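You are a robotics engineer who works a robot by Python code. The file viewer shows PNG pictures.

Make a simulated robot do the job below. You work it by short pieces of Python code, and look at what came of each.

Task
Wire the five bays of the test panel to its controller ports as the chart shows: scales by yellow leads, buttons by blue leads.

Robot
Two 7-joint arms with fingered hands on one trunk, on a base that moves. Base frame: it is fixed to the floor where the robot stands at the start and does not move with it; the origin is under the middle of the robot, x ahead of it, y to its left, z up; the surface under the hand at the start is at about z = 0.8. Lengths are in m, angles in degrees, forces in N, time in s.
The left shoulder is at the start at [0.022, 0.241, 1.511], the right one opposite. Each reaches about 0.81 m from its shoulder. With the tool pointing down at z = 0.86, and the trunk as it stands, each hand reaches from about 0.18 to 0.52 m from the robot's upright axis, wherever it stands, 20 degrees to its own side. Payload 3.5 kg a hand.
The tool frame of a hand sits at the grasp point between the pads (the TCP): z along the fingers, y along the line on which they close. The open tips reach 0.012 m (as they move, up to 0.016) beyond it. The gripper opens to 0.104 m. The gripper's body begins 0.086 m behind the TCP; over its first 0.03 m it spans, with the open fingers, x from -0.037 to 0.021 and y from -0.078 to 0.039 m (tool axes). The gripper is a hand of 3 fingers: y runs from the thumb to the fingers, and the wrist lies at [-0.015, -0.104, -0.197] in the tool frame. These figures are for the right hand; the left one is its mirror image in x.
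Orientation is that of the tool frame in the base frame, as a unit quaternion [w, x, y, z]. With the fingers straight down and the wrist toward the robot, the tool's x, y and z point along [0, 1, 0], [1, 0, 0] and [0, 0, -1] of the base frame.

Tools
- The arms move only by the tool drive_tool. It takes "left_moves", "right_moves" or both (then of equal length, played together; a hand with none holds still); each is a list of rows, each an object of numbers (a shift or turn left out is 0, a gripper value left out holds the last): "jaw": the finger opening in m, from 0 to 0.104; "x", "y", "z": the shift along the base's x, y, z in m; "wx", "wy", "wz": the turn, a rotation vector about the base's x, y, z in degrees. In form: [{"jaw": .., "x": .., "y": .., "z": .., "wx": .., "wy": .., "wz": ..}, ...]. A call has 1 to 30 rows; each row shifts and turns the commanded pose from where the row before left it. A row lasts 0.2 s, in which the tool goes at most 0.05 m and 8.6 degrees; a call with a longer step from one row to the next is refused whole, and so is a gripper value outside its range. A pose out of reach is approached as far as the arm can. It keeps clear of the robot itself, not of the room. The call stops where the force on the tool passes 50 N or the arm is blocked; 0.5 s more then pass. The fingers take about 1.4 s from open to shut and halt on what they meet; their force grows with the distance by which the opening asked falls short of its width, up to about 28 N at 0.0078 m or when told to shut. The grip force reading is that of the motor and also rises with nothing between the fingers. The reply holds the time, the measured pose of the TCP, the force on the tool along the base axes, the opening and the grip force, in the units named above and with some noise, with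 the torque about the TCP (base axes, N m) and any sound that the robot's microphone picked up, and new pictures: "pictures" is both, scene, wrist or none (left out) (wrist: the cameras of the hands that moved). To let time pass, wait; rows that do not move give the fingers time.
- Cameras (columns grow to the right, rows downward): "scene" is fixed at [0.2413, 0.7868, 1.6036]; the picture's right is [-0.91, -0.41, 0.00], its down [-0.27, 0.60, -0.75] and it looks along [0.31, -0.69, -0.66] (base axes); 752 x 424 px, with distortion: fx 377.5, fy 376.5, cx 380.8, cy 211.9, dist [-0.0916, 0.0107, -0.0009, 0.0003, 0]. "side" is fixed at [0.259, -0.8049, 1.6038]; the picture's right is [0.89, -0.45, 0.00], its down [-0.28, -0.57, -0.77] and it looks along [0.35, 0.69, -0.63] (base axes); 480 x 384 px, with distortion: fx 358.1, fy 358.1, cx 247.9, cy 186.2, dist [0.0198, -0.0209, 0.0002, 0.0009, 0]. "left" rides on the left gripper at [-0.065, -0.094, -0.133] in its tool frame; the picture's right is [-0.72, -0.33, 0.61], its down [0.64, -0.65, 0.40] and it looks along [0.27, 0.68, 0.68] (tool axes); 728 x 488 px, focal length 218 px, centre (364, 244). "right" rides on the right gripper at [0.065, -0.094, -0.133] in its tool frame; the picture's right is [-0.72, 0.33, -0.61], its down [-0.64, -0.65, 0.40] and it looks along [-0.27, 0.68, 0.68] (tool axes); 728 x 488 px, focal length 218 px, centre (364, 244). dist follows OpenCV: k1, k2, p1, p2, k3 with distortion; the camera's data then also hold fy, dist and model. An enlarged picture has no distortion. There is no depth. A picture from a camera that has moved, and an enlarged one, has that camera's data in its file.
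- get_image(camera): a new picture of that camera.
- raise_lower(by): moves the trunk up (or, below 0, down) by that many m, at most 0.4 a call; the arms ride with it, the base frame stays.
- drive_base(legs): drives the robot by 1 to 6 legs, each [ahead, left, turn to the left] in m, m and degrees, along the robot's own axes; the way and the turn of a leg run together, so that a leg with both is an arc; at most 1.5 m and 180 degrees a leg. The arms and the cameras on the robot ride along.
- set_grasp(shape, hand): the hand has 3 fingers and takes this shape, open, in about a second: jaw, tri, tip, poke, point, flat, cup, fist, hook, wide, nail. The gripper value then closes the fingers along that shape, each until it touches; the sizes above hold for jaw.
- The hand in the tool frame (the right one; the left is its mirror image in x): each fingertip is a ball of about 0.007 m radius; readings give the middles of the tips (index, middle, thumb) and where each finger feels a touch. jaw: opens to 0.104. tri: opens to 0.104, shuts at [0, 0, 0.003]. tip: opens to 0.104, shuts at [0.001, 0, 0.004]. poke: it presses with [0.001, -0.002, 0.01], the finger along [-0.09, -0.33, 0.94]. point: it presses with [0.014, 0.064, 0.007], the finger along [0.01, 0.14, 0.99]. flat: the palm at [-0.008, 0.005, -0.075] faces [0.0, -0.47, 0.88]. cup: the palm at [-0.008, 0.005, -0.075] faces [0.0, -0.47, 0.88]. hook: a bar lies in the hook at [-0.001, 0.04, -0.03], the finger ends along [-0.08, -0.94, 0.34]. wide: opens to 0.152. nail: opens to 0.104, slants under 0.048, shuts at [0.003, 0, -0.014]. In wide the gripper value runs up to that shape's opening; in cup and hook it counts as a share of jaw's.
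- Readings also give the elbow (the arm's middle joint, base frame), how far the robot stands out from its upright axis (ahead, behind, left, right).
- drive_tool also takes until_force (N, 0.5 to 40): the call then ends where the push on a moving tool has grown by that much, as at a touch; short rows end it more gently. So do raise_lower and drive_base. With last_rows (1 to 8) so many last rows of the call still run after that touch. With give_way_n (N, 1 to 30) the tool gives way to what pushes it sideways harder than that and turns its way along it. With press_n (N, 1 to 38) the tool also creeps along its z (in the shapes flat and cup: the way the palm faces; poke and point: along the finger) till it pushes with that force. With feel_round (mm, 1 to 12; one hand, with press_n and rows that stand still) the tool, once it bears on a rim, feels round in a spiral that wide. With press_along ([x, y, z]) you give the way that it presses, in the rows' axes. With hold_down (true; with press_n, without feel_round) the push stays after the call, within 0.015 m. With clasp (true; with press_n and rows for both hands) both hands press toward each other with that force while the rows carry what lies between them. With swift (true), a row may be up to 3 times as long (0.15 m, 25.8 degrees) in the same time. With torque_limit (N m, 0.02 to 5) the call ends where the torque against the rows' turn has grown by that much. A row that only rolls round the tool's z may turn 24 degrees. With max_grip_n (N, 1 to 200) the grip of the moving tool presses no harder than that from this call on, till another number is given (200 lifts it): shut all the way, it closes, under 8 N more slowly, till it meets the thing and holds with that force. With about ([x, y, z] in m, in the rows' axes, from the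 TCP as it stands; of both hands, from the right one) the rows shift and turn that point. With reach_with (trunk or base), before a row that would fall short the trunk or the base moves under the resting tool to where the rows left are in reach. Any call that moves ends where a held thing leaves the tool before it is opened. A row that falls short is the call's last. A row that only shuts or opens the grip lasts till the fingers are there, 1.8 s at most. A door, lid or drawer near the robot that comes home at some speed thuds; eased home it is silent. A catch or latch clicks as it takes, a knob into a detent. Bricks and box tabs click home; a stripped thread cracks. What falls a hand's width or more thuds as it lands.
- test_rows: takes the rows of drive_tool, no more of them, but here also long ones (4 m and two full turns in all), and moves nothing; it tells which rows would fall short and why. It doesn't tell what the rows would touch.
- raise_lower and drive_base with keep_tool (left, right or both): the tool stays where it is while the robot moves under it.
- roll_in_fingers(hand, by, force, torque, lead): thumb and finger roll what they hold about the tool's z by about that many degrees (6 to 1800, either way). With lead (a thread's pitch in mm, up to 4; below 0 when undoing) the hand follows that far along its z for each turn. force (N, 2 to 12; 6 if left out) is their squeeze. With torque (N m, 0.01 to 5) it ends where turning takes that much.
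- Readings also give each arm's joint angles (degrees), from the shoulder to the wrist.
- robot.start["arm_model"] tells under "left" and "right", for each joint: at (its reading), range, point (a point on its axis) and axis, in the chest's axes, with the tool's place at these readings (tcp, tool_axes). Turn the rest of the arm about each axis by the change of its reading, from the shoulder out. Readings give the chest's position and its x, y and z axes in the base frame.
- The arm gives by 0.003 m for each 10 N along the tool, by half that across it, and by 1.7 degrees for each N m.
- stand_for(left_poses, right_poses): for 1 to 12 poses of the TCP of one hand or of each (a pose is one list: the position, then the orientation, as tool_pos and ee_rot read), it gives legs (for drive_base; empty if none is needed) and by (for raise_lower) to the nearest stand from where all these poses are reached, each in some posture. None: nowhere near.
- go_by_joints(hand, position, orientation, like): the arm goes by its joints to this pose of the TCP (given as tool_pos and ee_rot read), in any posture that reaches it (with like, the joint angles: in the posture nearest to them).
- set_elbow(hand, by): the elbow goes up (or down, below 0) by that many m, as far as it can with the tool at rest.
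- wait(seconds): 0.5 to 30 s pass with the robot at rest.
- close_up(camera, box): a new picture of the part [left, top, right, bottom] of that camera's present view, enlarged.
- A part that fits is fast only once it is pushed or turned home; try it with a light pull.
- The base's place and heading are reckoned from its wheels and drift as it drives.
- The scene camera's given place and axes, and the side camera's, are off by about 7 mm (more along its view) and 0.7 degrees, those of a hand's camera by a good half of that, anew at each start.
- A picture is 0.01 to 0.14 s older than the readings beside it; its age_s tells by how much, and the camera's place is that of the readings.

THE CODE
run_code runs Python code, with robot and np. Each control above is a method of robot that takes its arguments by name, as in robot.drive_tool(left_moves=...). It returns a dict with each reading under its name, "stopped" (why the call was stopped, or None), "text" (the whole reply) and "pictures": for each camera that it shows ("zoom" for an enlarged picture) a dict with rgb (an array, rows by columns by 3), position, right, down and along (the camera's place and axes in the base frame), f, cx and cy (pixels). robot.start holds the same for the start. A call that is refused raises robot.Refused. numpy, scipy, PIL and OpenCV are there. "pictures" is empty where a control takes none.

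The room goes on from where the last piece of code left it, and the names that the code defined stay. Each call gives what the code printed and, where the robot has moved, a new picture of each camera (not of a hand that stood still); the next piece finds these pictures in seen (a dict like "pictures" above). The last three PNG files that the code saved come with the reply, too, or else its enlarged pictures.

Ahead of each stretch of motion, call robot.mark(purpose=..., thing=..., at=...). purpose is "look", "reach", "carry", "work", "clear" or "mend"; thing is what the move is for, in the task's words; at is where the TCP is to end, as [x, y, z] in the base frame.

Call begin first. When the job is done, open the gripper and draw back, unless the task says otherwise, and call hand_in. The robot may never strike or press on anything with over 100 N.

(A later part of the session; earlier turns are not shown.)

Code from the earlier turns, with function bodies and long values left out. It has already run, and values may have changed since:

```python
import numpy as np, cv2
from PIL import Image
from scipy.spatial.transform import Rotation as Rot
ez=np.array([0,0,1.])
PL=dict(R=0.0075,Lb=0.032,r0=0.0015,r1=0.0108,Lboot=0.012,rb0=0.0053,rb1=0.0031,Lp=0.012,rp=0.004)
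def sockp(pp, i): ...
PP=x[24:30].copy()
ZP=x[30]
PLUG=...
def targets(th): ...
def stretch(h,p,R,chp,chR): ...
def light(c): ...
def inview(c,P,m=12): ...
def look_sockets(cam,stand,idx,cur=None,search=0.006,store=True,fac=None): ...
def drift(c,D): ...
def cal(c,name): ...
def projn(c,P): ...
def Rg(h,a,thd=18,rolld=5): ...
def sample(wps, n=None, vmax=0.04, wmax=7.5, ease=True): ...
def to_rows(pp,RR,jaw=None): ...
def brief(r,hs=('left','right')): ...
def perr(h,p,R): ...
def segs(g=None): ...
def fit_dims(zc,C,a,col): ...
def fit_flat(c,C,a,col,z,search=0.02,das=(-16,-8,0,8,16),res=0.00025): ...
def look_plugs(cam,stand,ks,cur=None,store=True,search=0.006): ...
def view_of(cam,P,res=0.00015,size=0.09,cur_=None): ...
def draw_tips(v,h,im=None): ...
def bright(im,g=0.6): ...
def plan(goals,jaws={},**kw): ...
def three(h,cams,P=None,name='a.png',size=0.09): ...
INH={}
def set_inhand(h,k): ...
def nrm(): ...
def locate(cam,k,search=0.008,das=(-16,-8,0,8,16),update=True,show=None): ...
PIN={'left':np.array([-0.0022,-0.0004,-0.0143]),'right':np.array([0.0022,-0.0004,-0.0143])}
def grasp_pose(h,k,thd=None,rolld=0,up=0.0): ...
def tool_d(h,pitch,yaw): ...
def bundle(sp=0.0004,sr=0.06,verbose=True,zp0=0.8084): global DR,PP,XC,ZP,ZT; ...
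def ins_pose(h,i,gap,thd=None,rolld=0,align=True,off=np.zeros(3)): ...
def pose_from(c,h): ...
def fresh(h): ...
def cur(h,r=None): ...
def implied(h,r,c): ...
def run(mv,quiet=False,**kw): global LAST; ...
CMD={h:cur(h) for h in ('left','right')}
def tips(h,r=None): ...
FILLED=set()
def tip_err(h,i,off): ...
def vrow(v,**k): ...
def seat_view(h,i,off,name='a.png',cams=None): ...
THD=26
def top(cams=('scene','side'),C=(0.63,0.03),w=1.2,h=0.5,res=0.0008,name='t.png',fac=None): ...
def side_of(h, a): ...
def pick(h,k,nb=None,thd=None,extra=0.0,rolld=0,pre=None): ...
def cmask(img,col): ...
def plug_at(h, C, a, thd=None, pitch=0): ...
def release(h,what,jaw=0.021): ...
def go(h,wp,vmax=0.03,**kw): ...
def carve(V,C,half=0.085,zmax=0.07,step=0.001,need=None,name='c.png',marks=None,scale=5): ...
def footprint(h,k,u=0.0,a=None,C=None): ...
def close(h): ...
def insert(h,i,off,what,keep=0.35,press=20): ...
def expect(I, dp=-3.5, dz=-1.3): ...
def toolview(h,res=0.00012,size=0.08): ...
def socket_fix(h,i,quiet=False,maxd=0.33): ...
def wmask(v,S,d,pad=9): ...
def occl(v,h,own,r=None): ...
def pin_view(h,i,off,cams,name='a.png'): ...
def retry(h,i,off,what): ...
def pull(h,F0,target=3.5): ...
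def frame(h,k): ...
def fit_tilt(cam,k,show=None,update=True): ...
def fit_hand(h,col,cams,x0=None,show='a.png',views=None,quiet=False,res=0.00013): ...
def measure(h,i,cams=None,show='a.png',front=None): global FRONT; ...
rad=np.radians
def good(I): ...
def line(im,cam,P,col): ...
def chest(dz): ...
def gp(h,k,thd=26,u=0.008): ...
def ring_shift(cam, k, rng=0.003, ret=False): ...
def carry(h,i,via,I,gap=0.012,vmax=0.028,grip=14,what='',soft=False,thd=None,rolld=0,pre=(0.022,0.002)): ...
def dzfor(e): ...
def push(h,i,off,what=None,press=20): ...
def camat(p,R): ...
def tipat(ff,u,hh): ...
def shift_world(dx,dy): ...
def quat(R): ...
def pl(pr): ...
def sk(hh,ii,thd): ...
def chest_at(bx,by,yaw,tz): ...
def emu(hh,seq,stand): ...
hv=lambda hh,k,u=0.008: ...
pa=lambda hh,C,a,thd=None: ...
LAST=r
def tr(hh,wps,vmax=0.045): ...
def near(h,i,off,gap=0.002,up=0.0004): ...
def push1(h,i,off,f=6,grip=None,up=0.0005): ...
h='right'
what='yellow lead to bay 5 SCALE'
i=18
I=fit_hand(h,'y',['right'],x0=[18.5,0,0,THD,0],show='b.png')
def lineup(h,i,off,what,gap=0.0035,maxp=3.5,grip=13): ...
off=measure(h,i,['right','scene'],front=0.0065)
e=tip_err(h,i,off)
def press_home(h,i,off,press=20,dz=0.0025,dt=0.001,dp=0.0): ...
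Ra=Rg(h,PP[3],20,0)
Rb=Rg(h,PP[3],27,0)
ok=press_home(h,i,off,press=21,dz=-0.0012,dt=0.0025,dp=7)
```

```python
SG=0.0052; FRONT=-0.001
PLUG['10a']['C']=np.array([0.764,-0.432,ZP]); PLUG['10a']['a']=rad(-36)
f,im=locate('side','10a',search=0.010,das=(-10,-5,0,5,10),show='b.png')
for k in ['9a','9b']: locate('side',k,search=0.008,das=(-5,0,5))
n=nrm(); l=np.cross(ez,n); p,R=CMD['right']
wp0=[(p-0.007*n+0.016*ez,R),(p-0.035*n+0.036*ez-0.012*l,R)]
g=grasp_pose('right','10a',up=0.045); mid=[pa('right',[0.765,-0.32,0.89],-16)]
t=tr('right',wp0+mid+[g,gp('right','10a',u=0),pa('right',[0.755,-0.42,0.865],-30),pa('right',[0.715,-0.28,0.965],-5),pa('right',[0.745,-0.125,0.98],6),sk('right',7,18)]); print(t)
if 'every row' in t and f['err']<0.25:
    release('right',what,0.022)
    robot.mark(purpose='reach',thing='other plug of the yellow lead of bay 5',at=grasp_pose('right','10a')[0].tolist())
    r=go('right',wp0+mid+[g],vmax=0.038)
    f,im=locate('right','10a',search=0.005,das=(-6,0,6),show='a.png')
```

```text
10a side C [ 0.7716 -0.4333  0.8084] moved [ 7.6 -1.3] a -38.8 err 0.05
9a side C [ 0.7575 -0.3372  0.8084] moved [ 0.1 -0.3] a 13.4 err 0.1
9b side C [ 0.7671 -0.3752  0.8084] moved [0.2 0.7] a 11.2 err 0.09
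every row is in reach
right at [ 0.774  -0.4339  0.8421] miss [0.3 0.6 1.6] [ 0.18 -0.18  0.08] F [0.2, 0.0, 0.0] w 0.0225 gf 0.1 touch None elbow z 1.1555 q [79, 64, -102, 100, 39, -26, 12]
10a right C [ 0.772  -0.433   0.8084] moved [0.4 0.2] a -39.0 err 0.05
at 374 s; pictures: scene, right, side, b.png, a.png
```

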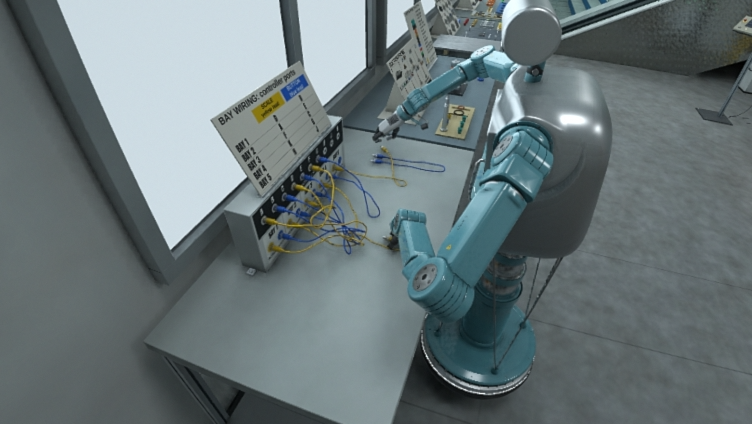

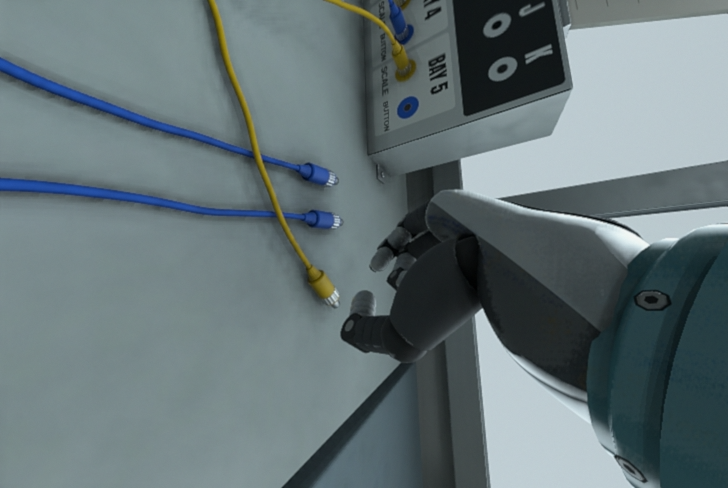

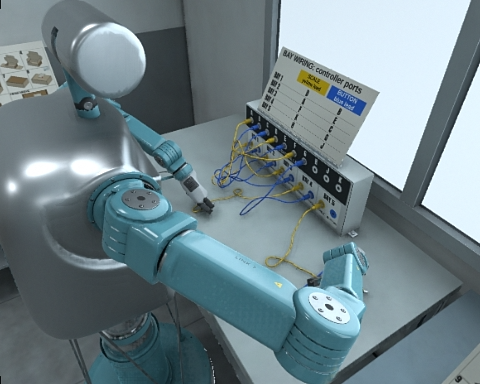

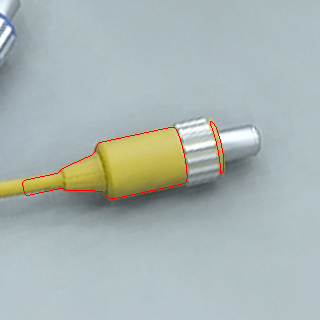

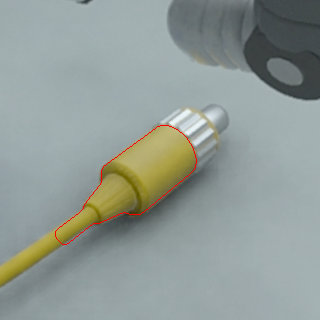

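```python
def good(I,thd=None):
    x=I['x']; return abs(x[0]-19)<3.2 and -1.5<x[2]<3.5 and abs(x[3]-(thd or THD))<5 and abs(x[4])<6 and I['errs'][0]<0.22
h='right'; what='yellow lead of bay 5 to port H'; i=7
ok=pick(h,'10a',thd=29); print(ok)
I=fit_hand(h,'y',['right'],x0=[19.5,0,0,29,0],show='b.png')
if ok and good(I,29):
    via=[pa(h,[0.757,-0.42,0.865],-32,29),pa(h,[0.715,-0.28,0.96],-6,27),pa(h,[0.75,-0.125,0.978],6,23)]
    r=carry(h,i,via,expect(I,dp=-7),what=what,grip=12,pre=(0.016,0.004))
    if r: off=measure(h,i,['right','scene'])
```

```text
right at [ 0.7752 -0.4346  0.7993] miss [0.6 0.1 1.4] [-0.27  0.1  -0.31] F [0.3, -0.3, 0.2] w 0.0225 gf 0.1 touch None elbow z 1.1278 q [71, 61, -99, 96, 23, -26, 23]
right at [ 0.7747 -0.4338  0.7961] miss [-0.5  0.7 -3.2] [-0.02 -0.02  0.02] F [0.02, -0.15, 1.14] w 0.0113 gf 6.1 touch [[0.0037, 0.0069, -0.0123], None, [0.0028, -0.0086, -0.0138]] elbow z 1.1252 q [71, 61, -99, 95, 22, -25, 23]
tips over table [5.9 6.6]
True
in hand right ['right'] [20.1, 0.4, 1.6, 31.9, -3.6] err [0.207] tip [-26.   -1.9   0.1]
right at [ 0.8046 -0.1132  0.9475] miss [-1.  -1.8 -1.2] [ 0.11  0.21 -0.04] F [-0.6, -0.7, -0.5] w 0.0093 gf 5.0 touch [[0.0031, 0.006, -0.0144], None, [0.0025, -0.0077, -0.0143]] elbow z 1.1852 q [93, 23, -98, 75, 103, -37, -56]
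in hand right ['right', 'scene'] [20.5, 0.2, 1.2, 25.9, -2.6, -0.5, 0.2] err [0.128, 0.096] tip [-27.6  -1.7  -2.2]
rings [('J', 48), ('K', 18), ('b3', 23), ('y4', 36), ('b4', 37), ('y5', 37), ('b5', 48)] -> socket offset [-0.5  -1.38  0.87] median 0.09
{'gap': 12.8, 'left': -0.3, 'up': -0.5, 'yaw': 0.9, 'pitch': -1.1}
at 383 s; pictures: scene, right, side, b.png, a.png
```

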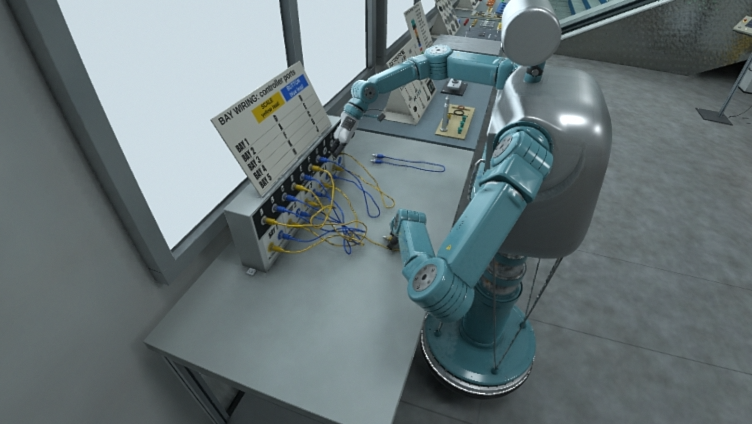

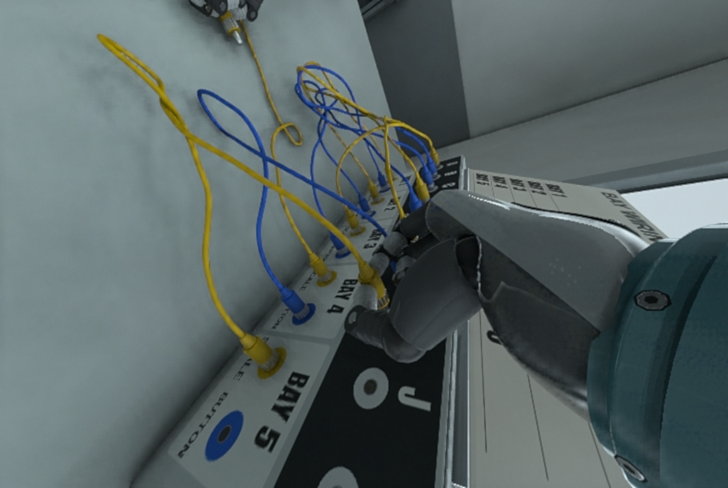

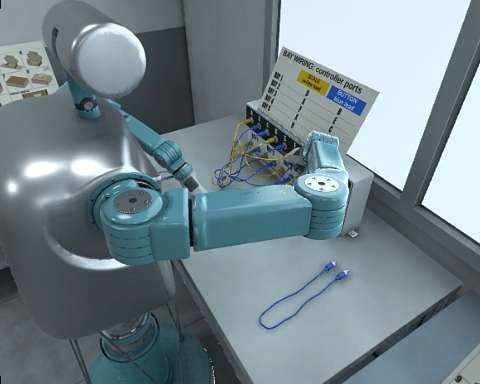

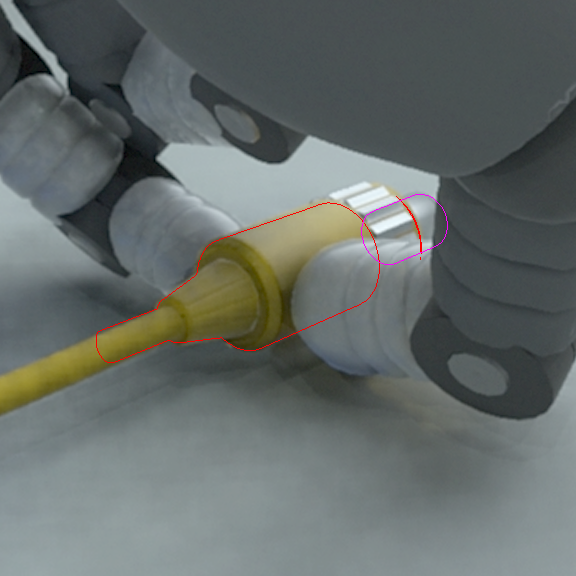

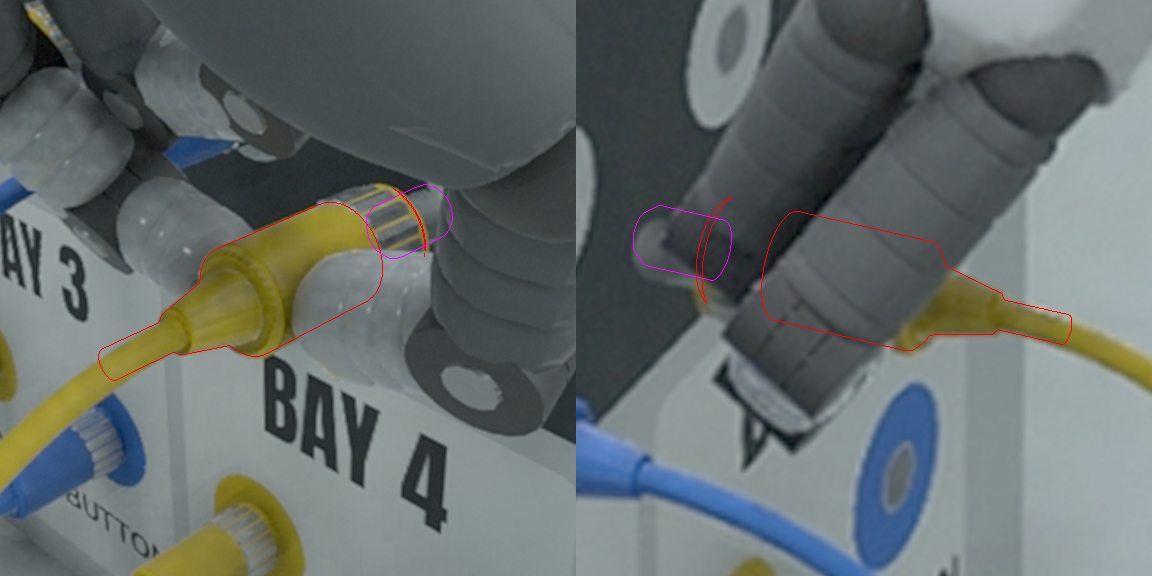

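```python
def push(h,i,off,what=None,press=21):
    if what: robot.mark(purpose='work',thing=what,at=(cur(h)[0]+(tip_err(h,i,off)['gap']*0.001+0.011)*nrm()).tolist())
    if not push1(h,i,off): print('NOT IN THE HOLE'); return False
    e=tip_err(h,i,off); dp=float(np.clip(25-INH[h]['x'][3]-e['pitch'],0,7))
    dz=float(np.clip(0.6-0.5*e['up']+0.45*e['pitch'],-0.5,3))*0.001
    return press_home(h,i,off,press=press,dz=dz,dt=0.0018 if h=='right' else 0.0005,dp=dp)
lineup(h,i,off,what,gap=0.0035,grip=14)
off=measure(h,i,['right','scene'],front=-0.001)
e=tip_err(h,i,off)
if abs(e['left'])<2.5 and abs(e['up'])<2.5 and abs(e['yaw'])<4 and abs(e['pitch'])<4.5:
    ok=push(h,i,off); print(ok,FILLED)
    seat_view(h,i,off,name='b.png',cams=['right','scene'])
```

```text
lined up (array([ 0.9,  1.6, -0.6]), array([ 0.02, -0.14,  0.42])) w 0.0093 gf 6.4 F [0.6, -0.2, -0.5]
in hand right ['right', 'scene'] [19.5, 0.2, 1.6, 27.3, -2.3, -0.5, 0.4] err [0.149, 0.09] tip [-26.6  -2.2  -2.3]
rings [('J', 48), ('K', 18), ('b3', 23), ('y4', 37), ('b4', 37), ('y5', 37), ('b5', 48)] -> socket offset [-0.01  0.1   0.48] median 0.09
{'gap': 4.1, 'left': -0.2, 'up': -0.5, 'yaw': 0.7, 'pitch': -1.2}
right at [ 0.8258 -0.1088  0.9482] miss [-5.3 -0.2  0.2] [ 0.03 -0.02 -0.01] F [-1.6, -0.5, 0.0] w 0.0083 gf 14.3 touch [[0.0048, 0.0064, -0.015], None, [0.0039, -0.008, -0.0147]] elbow z 1.1806 q [93, 21, -98, 70, 105, -37, -60]
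  > stopped in row 9 (right hand): the force on the tool changed by as much as was asked; the commanded pose now lies on the row's line, as far along as the tool got
{'gap': -6.8, 'left': 0.2, 'up': 0.7, 'yaw': 0.7, 'pitch': -1.2}
right at [ 0.8332 -0.108   0.9459] miss [ 7.3  2.5 -2. ] [-0.25  0.51  0.31] F [-14.87, -0.09, -1.69] w 0.0087 gf 23.8 touch [[0.0024, 0.0059, -0.0124], None, [0.0045, -0.0079, -0.0156]] elbow z 1.1767 q [92, 19, -96, 65, 107, -39, -64]
  > heard: snap
[-18.7, -2.5, -1.6] [0.01, -0.23, 0.09] {'gap': -14.3, 'left': 0.5, 'up': -1.8, 'yaw': 1.0, 'pitch': -1.8}
pull 2.3 w 0.0078
True {0, 1, 2, 3, 4, 5, 6, 7, 10, 11, 12, 13, 14, 15, 16, 17, 18}
at 390 s; pictures: scene, right, side, a.png, b.png
```

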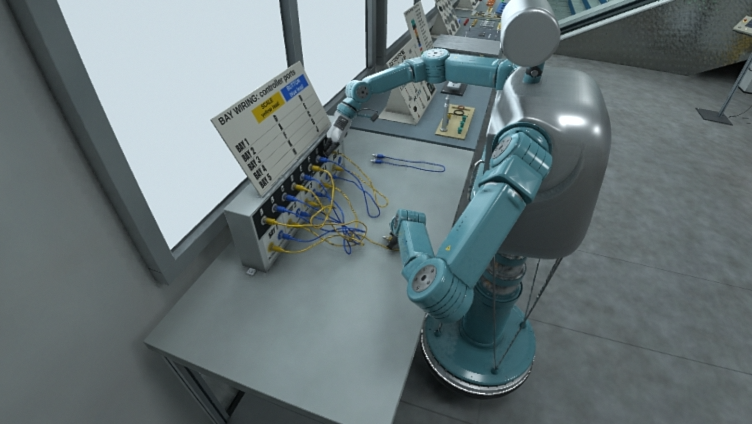

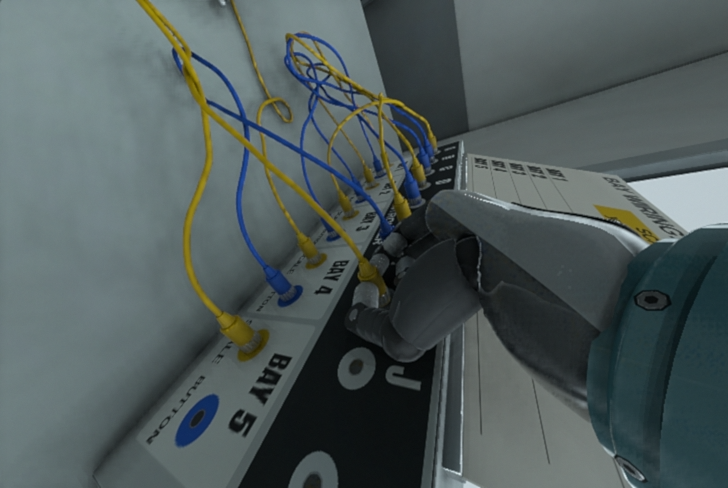

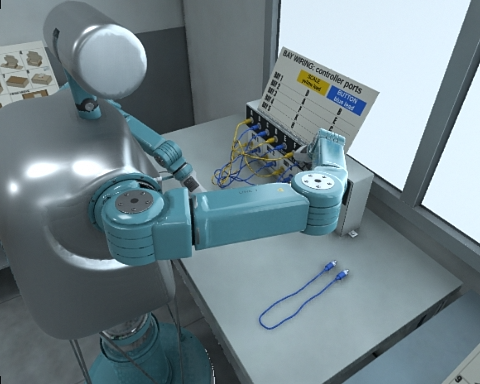

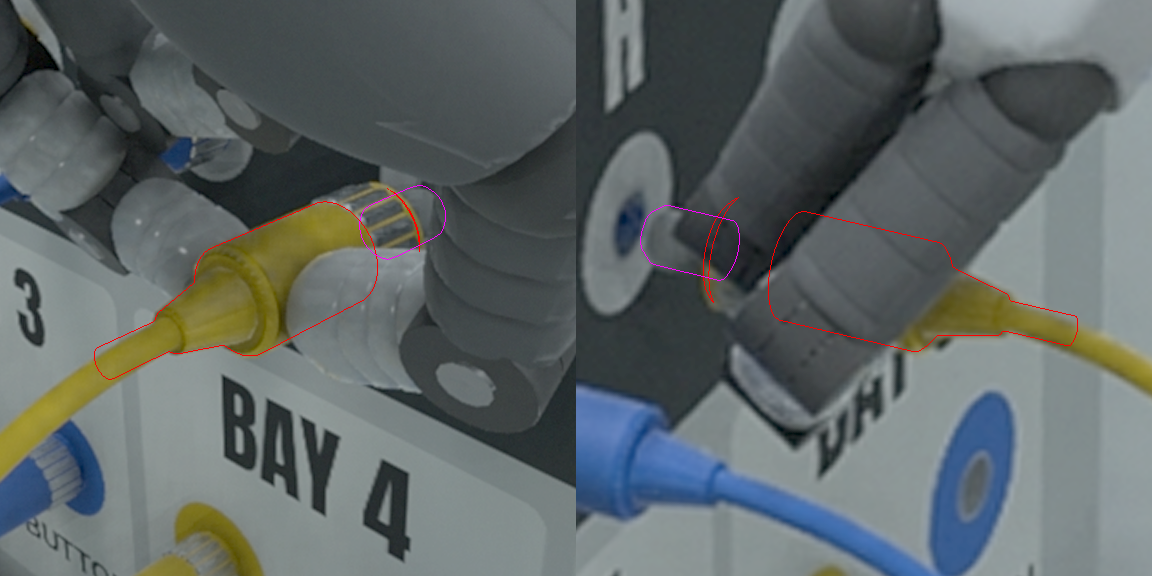

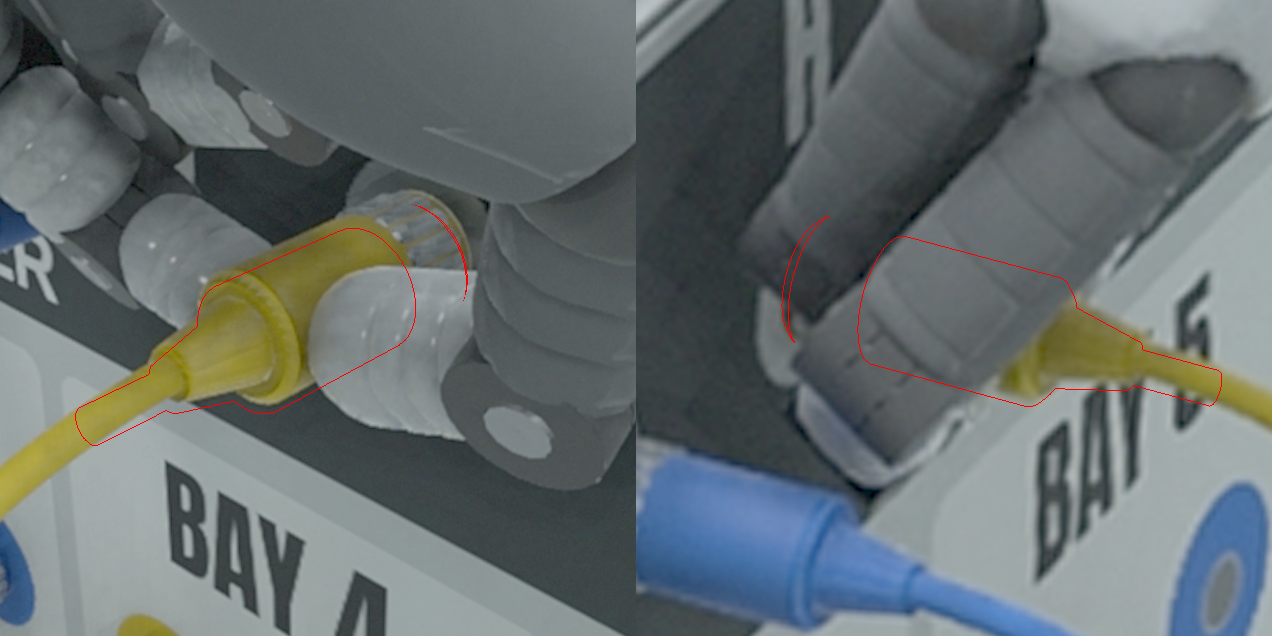

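```python
FRONT=-0.001
for k in ['9a','9b']: locate('side',k,search=0.008,das=(-5,0,5))
n=nrm(); l=np.cross(ez,n); p,R=CMD['right']
wp0=[(p-0.007*n+0.016*ez,R),(p-0.035*n+0.038*ez-0.012*l,R)]
g=grasp_pose('right','9b',thd=28,up=0.045); mid=[pa('right',[0.76,-0.27,0.955],9,27)]
t=tr('right',wp0+mid+[g,gp('right','9b',28,u=0.013),pa('right',[0.762,-0.37,0.86],13),pa('right',[0.745,-0.25,0.885],12),sk('right',19,23)]); print(t)
if 'every row' in t:
    release('right',what,0.021)
    robot.mark(purpose='reach',thing='plug of a blue lead for bay 5 BUTTON',at=grasp_pose('right','9b')[0].tolist())
    mv=plan({'right':wp0+mid+[g]},vmax=0.04); mv['right_moves'][4]['jaw']=0.022
    r=run(mv); ims=[]
    for k in ['9a','9b']:
        f,im=locate('right',k,search=0.005,das=(-6,0,6)); ims.append(cv2.resize(im,(500,500)))
    Image.fromarray(np.hstack(ims)).save('a.png')
```

```text
9a side C [ 0.7576 -0.337   0.8084] moved [0.1 0.2] a 13.9 err 0.11
9b side C [ 0.7673 -0.3761  0.8084] moved [ 0.2 -0.9] a 11.0 err 0.1
every row is in reach
right at [ 0.7677 -0.3761  0.8389] miss [-2.3 -1.  -1.9] [0.22 0.19 0.27] F [0.7, 0.9, 0.6] w 0.022 gf 0.0 touch None elbow z 1.1293 q [72, 58, -89, 82, 124, -39, -108]
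9a right C [ 0.7568 -0.3367  0.8084] moved [-0.8  0.4] a 13.7 err 0.06
9b right C [ 0.7665 -0.3757  0.8084] moved [-0.8  0.4] a 11.0 err 0.06
at 394 s; pictures: scene, right, side, a.png
```

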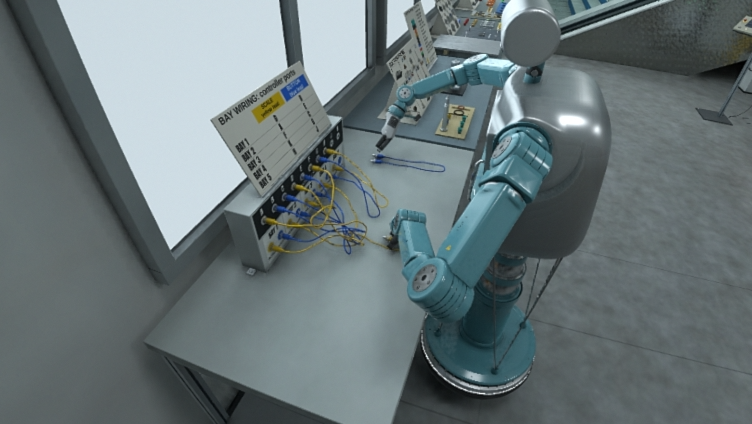

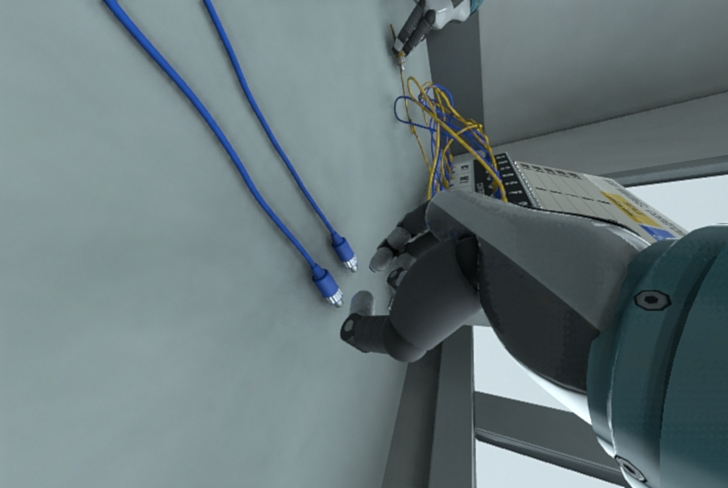

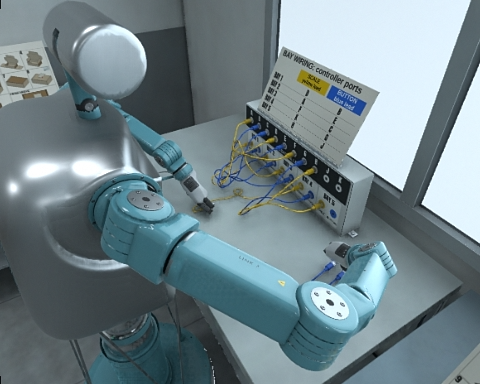

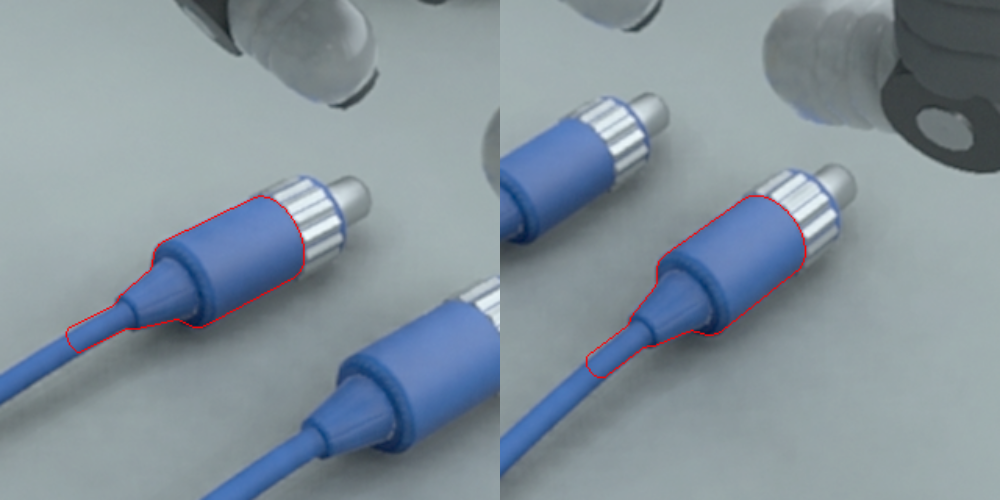

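```python
h='right'; what='blue lead to bay 5 BUTTON'; i=19
ok=pick(h,'9b','9a',thd=28,extra=0.003); print(ok)
I=fit_hand(h,'b',['right'],x0=[19.5,0,0,28,0],show='b.png')
if ok and good(I,28):
    via=[pa(h,[0.763,-0.375,0.862],12,28),pa(h,[0.752,-0.28,0.888],12,27)]
    r=carry(h,i,via,expect(I,dp=-3),what=what,grip=12,pre=(0.024,0.005),vmax=0.024)
    if r: off=measure(h,i,['right','scene'])
```

```text
twin at 40.1 shift 10.9
right at [ 0.7726 -0.3854  0.7988] miss [ 1.2 -0.   1. ] [-0.28  0.01  0.05] F [-0.3, 0.5, -0.7] w 0.0218 gf 0.0 touch None elbow z 1.1114 q [68, 55, -88, 74, 128, -38, -116]
right at [ 0.7732 -0.386   0.795 ] miss [ 0.6 -0.6 -3.8] [ 0.03  0.06 -0.09] F [0.17, -0.16, 1.54] w 0.0105 gf 5.8 touch [[0.0033, 0.0078, -0.0113], None, [0.002, -0.0084, -0.0142]] elbow z 1.106 q [67, 54, -88, 73, 128, -38, -117]
tips over table [4.4 6.9]
True
in hand right ['right'] [18.0, -0.2, 0.9, 26.1, -4.0] err [0.1] tip [-25.2  -2.9  -2.9]
right at [ 0.8147 -0.213   0.848 ] miss [-1.3  0.8 -1.3] [ 0.14 -0.03  0.  ] F [0.2, -0.2, -0.4] w 0.0084 gf 12.1 touch [[0.0009, 0.0055, -0.0114], None, [0.0022, -0.0083, -0.0129]] elbow z 1.125 q [80, 32, -94, 69, 112, -37, -81]
in hand right ['right', 'scene'] [19.2, -0.3, -0.3, 22.6, -4.3, -0.1, -0.5] err [0.073, 0.14] tip [-26.5  -3.3  -3. ]
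rings [] -> socket offset [-0.  0.  0.] median 0.0
{'gap': 12.6, 'left': 0.5, 'up': 0.4, 'yaw': -0.3, 'pitch': 0.5}
at 401 s; pictures: scene, right, side, b.png, a.png
```

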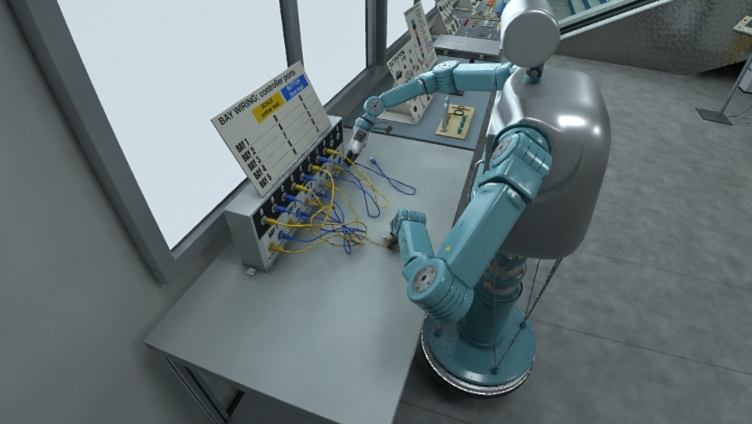

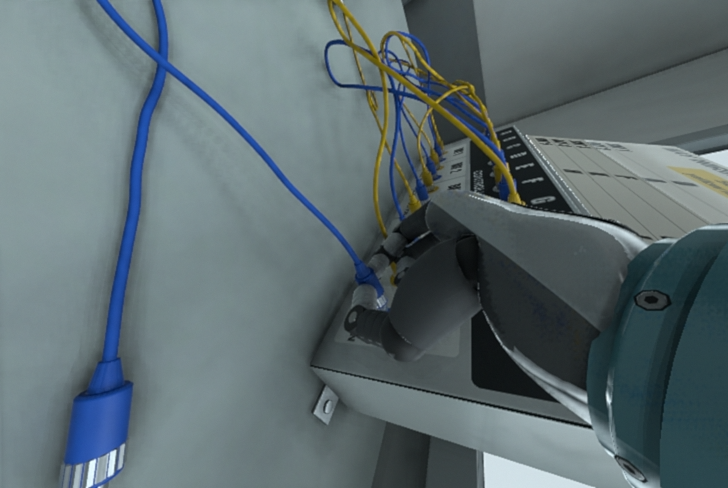

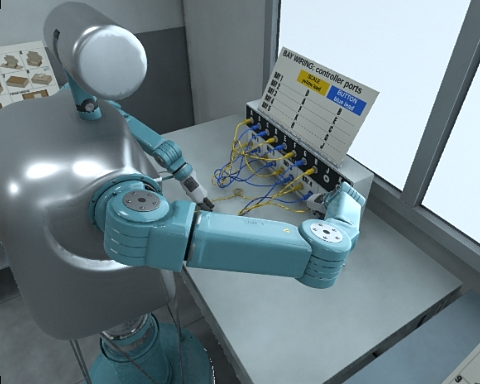

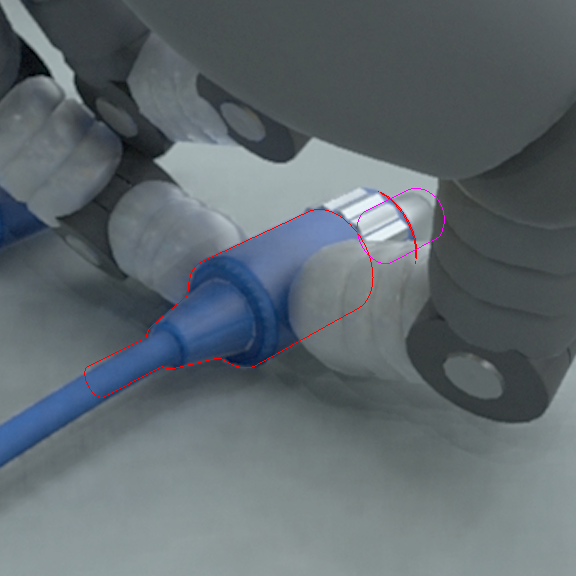

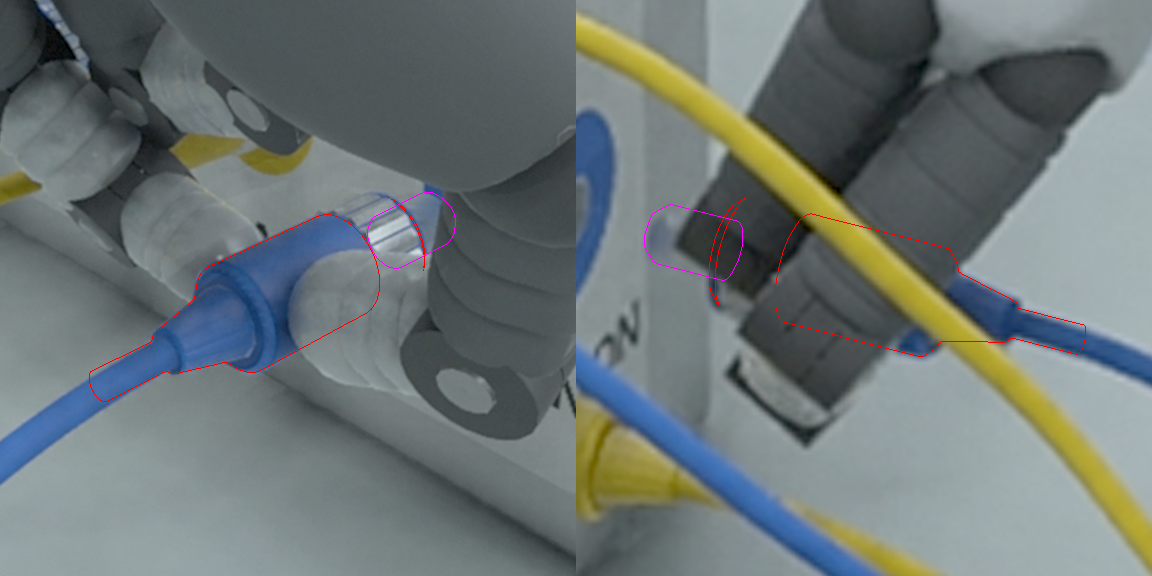

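```python
ims=[]
for cam,k in (('scene',19),('scene',18),('scene',8),('scene',9)):
    try:
        s,im,n_=ring_shift(cam,k); print(cam,k,np.round(s*1000,2),n_); ims.append(im)
    except Exception as e: print(cam,k,e)
Image.fromarray(np.hstack(ims)).save('a.png')
```

```text
scene 19 [ 0.01 -0.05] 64
scene 18 [ 0.01 -0.25] 57
scene 8 [-0.18  0.11] 72
scene 9 [-0.19  0.08] 72
at 401 s; pictures: a.png
```

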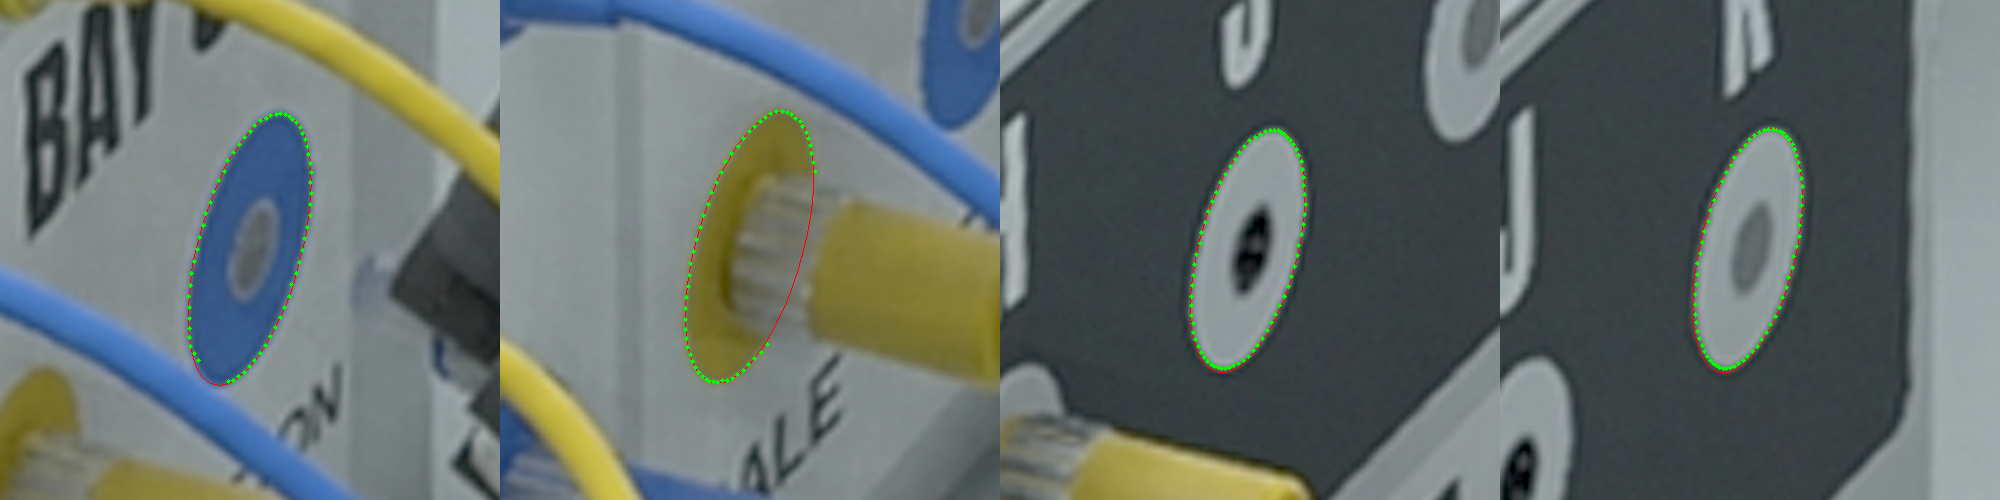

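```python
off=np.array([0,0,0.0003])
lineup(h,i,off,what,gap=0.004,grip=12)
off2=measure(h,i,['right','scene'],front=0.0065)
print({k:float(v) for k,v in tip_err(h,i,off).items()})
```

```text
lined up (array([ 1.7, -2.4, -0.5]), array([-0.14, -0.03, -0.31])) w 0.0084 gf 12.2 F [-0.1, -0.1, 0.9]
in hand right ['right', 'scene'] [19.1, -0.5, -0.2, 22.5, -4.8, 0.7, 0.6] err [0.061, 0.217] tip [-26.4  -3.8  -3.2]
rings [('G', 11)] -> socket offset [ 0.62 -0.04  1.89] median 0.22
{'gap': 3.3, 'left': -3.0, 'up': -1.9, 'yaw': -0.8, 'pitch': 0.3}
{'gap': 2.6, 'left': -3.1, 'up': -0.3, 'yaw': -0.8, 'pitch': 0.3}
at 402 s; pictures: scene, right, side, a.png
```

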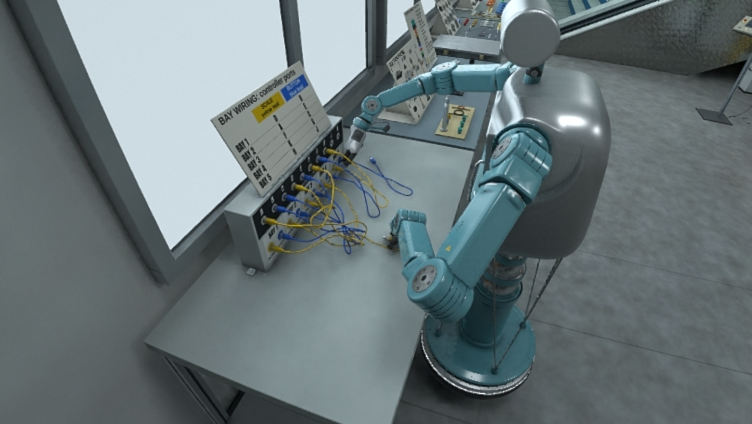

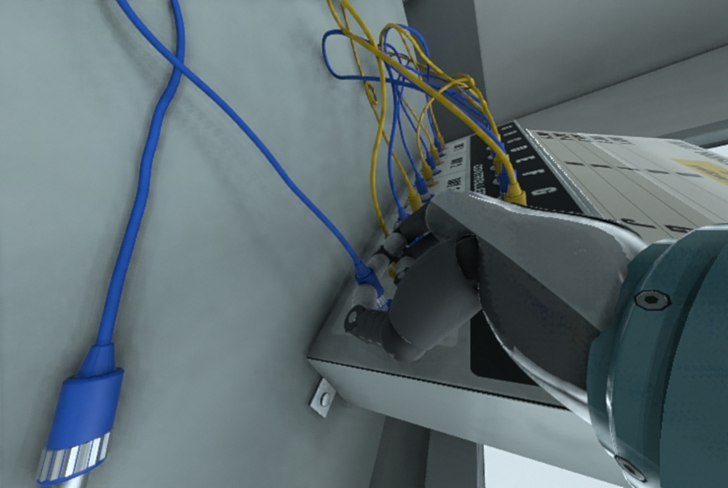

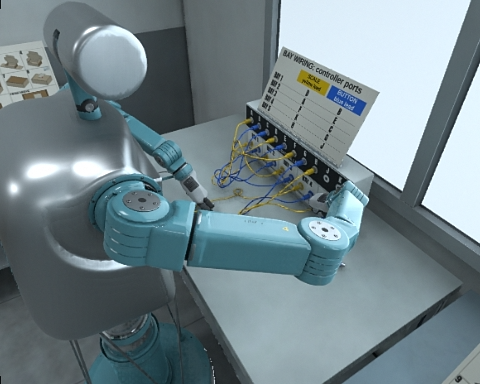

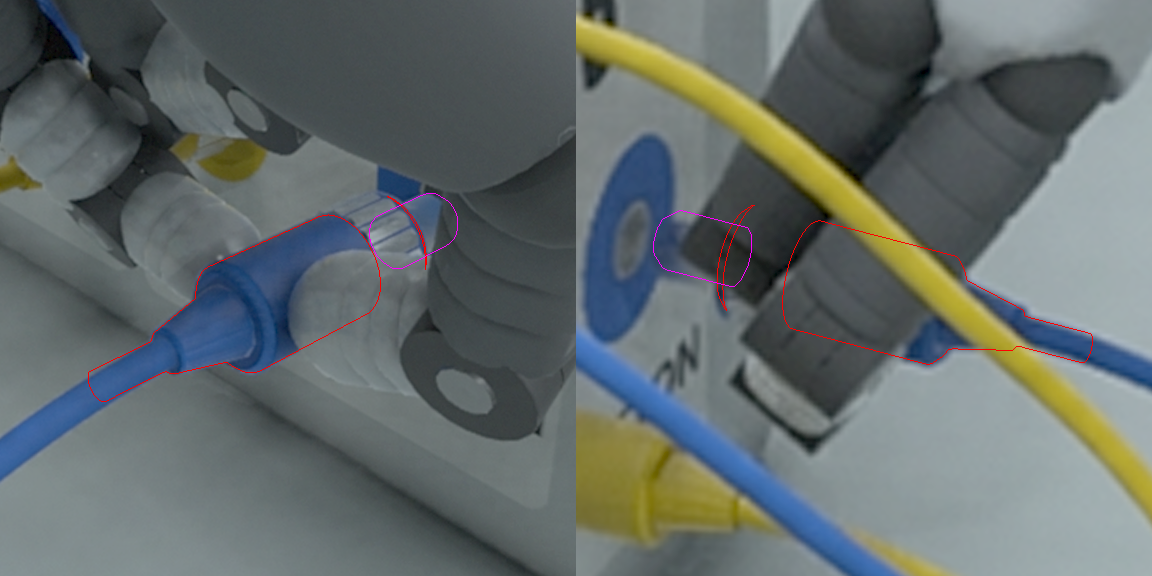

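```python
r=robot.get_image(camera='right'); print(r['text'][:1500])
print(CMD[h][0], cur(h)[0])
print([ (j.get('range')) for j in robot.start['arm_model']['right']['joints']] if 'joints' in robot.start['arm_model']['right'] else robot.start['arm_model']['right'])
print(LAST['text'])
```

```text
taken
[ 0.82494903 -0.21535378  0.84748923] [ 0.82494903 -0.21535378  0.84748923]
{'at': array([  17.11,   10.2 ,  -22.02,  136.68,    1.56, -114.21,   24.76]), 'range': array([[ -66.,  170.],
       [ -23.,  147.],
       [-147.,  147.],
       [   2.,  144.],
       [-164.,  164.],
       [-115.,  115.],
       [-172.,  172.]]), 'point': array([[ 0.02  , -0.1735,  0.    ],
       [ 0.02  , -0.2405,  0.    ],
       [ 0.0462, -0.2566, -0.0851],
       [ 0.1334, -0.2833, -0.2777],
       [ 0.1946, -0.2451, -0.2181],
       [ 0.2723, -0.1728, -0.0613],
       [ 0.3056, -0.1728, -0.1051]]), 'axis': array([[ 0.    , -1.    ,  0.    ],
       [-0.9557,  0.    , -0.2943],
       [ 0.2896, -0.1771, -0.9406],
       [ 0.31  , -0.9124,  0.2673],
       [ 0.4105,  0.382 ,  0.828 ],
       [ 0.3332, -0.9081,  0.2538],
       [ 0.6058,  0.    , -0.7956]]), 'slides': [False, False, False, False, False, False, False], 'tcp': array([ 0.3777, -0.1577, -0.258 ]), 'tool_axes': array([[ 0.   ,  1.   ,  0.   ],
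       [ 1.   ,  0.   ,  0.005],
       [ 0.005,  0.   , -1.   ]])}
clock: 402.3
left_tool_pos: [0.5436, 0.0389, 0.8007]
left_ee_rot: [-0.013, 0.972, 0.065, 0.224]
left_force: [0.4, 0.1, 0.3]
left_ft_torque: [-0.02, -0.04, -0.02]
left_grip_width: 0.0108
left_gripper_force: 3.1
left_shape: nail
left_fingertips: [[-0.0033, 0.0129, -0.0137], [0.0087, -0.0044, -0.0536], [-0.0031, -0.0142, -0.0149]]
left_touch: [[-0.0034, 0.0068, -0.0147], -, [-0.0032, -0.0081, -0.0151]]
left_joint angles: [38.1, 61.3, -74.7, 128.3, 32.2, -34.9, -20.5]
left_elbow: [0.3184, 0.3636, 1.064]
right_tool_pos: [0.8241, -0.214, 0.8491]
right_ee_rot: [0.197, -0.076, 0.977, 0.017]
right_force: [-0.1, -0.1, 0.9]
right_ft_torque: [-0.02, -0.01, -0.02]
right_grip_width: 0.0084
right_gripper_force: 12.2
right_shape: nail
right_fingertips: [[0.0025, 0.011, -0.0122], [-0.0084, -0.002, -0.0582], [0.0028, -0.0133, -0.0148]]
right_touch: [[0.0014, 0.0058, -0.0111], -, [0.0019, -0.0077, -0.0131]]
right_joint angles: [80.2, 31.1, -93.1, 65.9, 113.8, -39.3, -84.3]
right_elbow: [0.5606, -0.4861, 1.1206]
right joints allow a turn about the tool's z of: [20.0, -60.0]
trunk travel left (down, up): [-0.3, 0.454]
robot x, y, heading: [0.2009, -0.1396, 5.0]
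stands out: [0.621, 0.24, 0.557, 0.438]
chest position: [0.2495, -0.1362, 1.2064]
chest axes: [[0.988, 0.0872, -0.1276], [-0.0879, 0.9961, 0.0], [0.1271, 0.0112, 0.9918]]
at 402 s; pictures: none, as the robot has not moved
```

```python
for k in range(3):
    fresh('right'); print(np.round(cur('right')[0],4), {k:float(v) for k,v in tip_err(h,i,off).items()})
fresh('left'); print(np.round(cur('left')[0],4), np.round(CMD['left'][0],4))
```

```text
[ 0.8249 -0.2154  0.8475] {'gap': 2.6, 'left': -3.1, 'up': -0.3, 'yaw': -0.8, 'pitch': 0.3}
[ 0.8249 -0.2154  0.8475] {'gap': 2.6, 'left': -3.1, 'up': -0.3, 'yaw': -0.8, 'pitch': 0.3}
[ 0.8249 -0.2154  0.8475] {'gap': 2.6, 'left': -3.1, 'up': -0.3, 'yaw': -0.8, 'pitch': 0.3}
[0.5433 0.0388 0.7989] [0.5442 0.0388 0.7987]
at 402 s; pictures: none, as the robot has not moved
```

```python
off=np.array([0.0003,0,0.0008])
r=near(h,i,off,gap=0.0022,up=0.0002); print(r['right_miss'], r['right_force'], r['robot x, y, heading'])
off2=measure(h,i,['right','scene'],front=0.0065)
print({k:float(v) for k,v in tip_err(h,i,off).items()})
```

```text
(array([-2.3,  1.8,  0.8]), array([-0.07, -0.05, -0.04])) [-0.2, -0.2, -0.6] [0.2009, -0.1396, 5.0]
in hand right ['right', 'scene'] [19.4, -0.3, -0.4, 21.8, -5.6, -0.3, -0.4] err [0.064, 0.212] tip [-26.7  -4.   -3.3]
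rings [] -> socket offset [ 0. -0.  0.] median 0.0
{'gap': 3.8, 'left': 1.8, 'up': 2.0, 'yaw': -1.6, 'pitch': 1.1}
{'gap': 4.1, 'left': 1.8, 'up': 1.2, 'yaw': -1.6, 'pitch': 1.1}
at 403 s; pictures: scene, right, side, a.png
```

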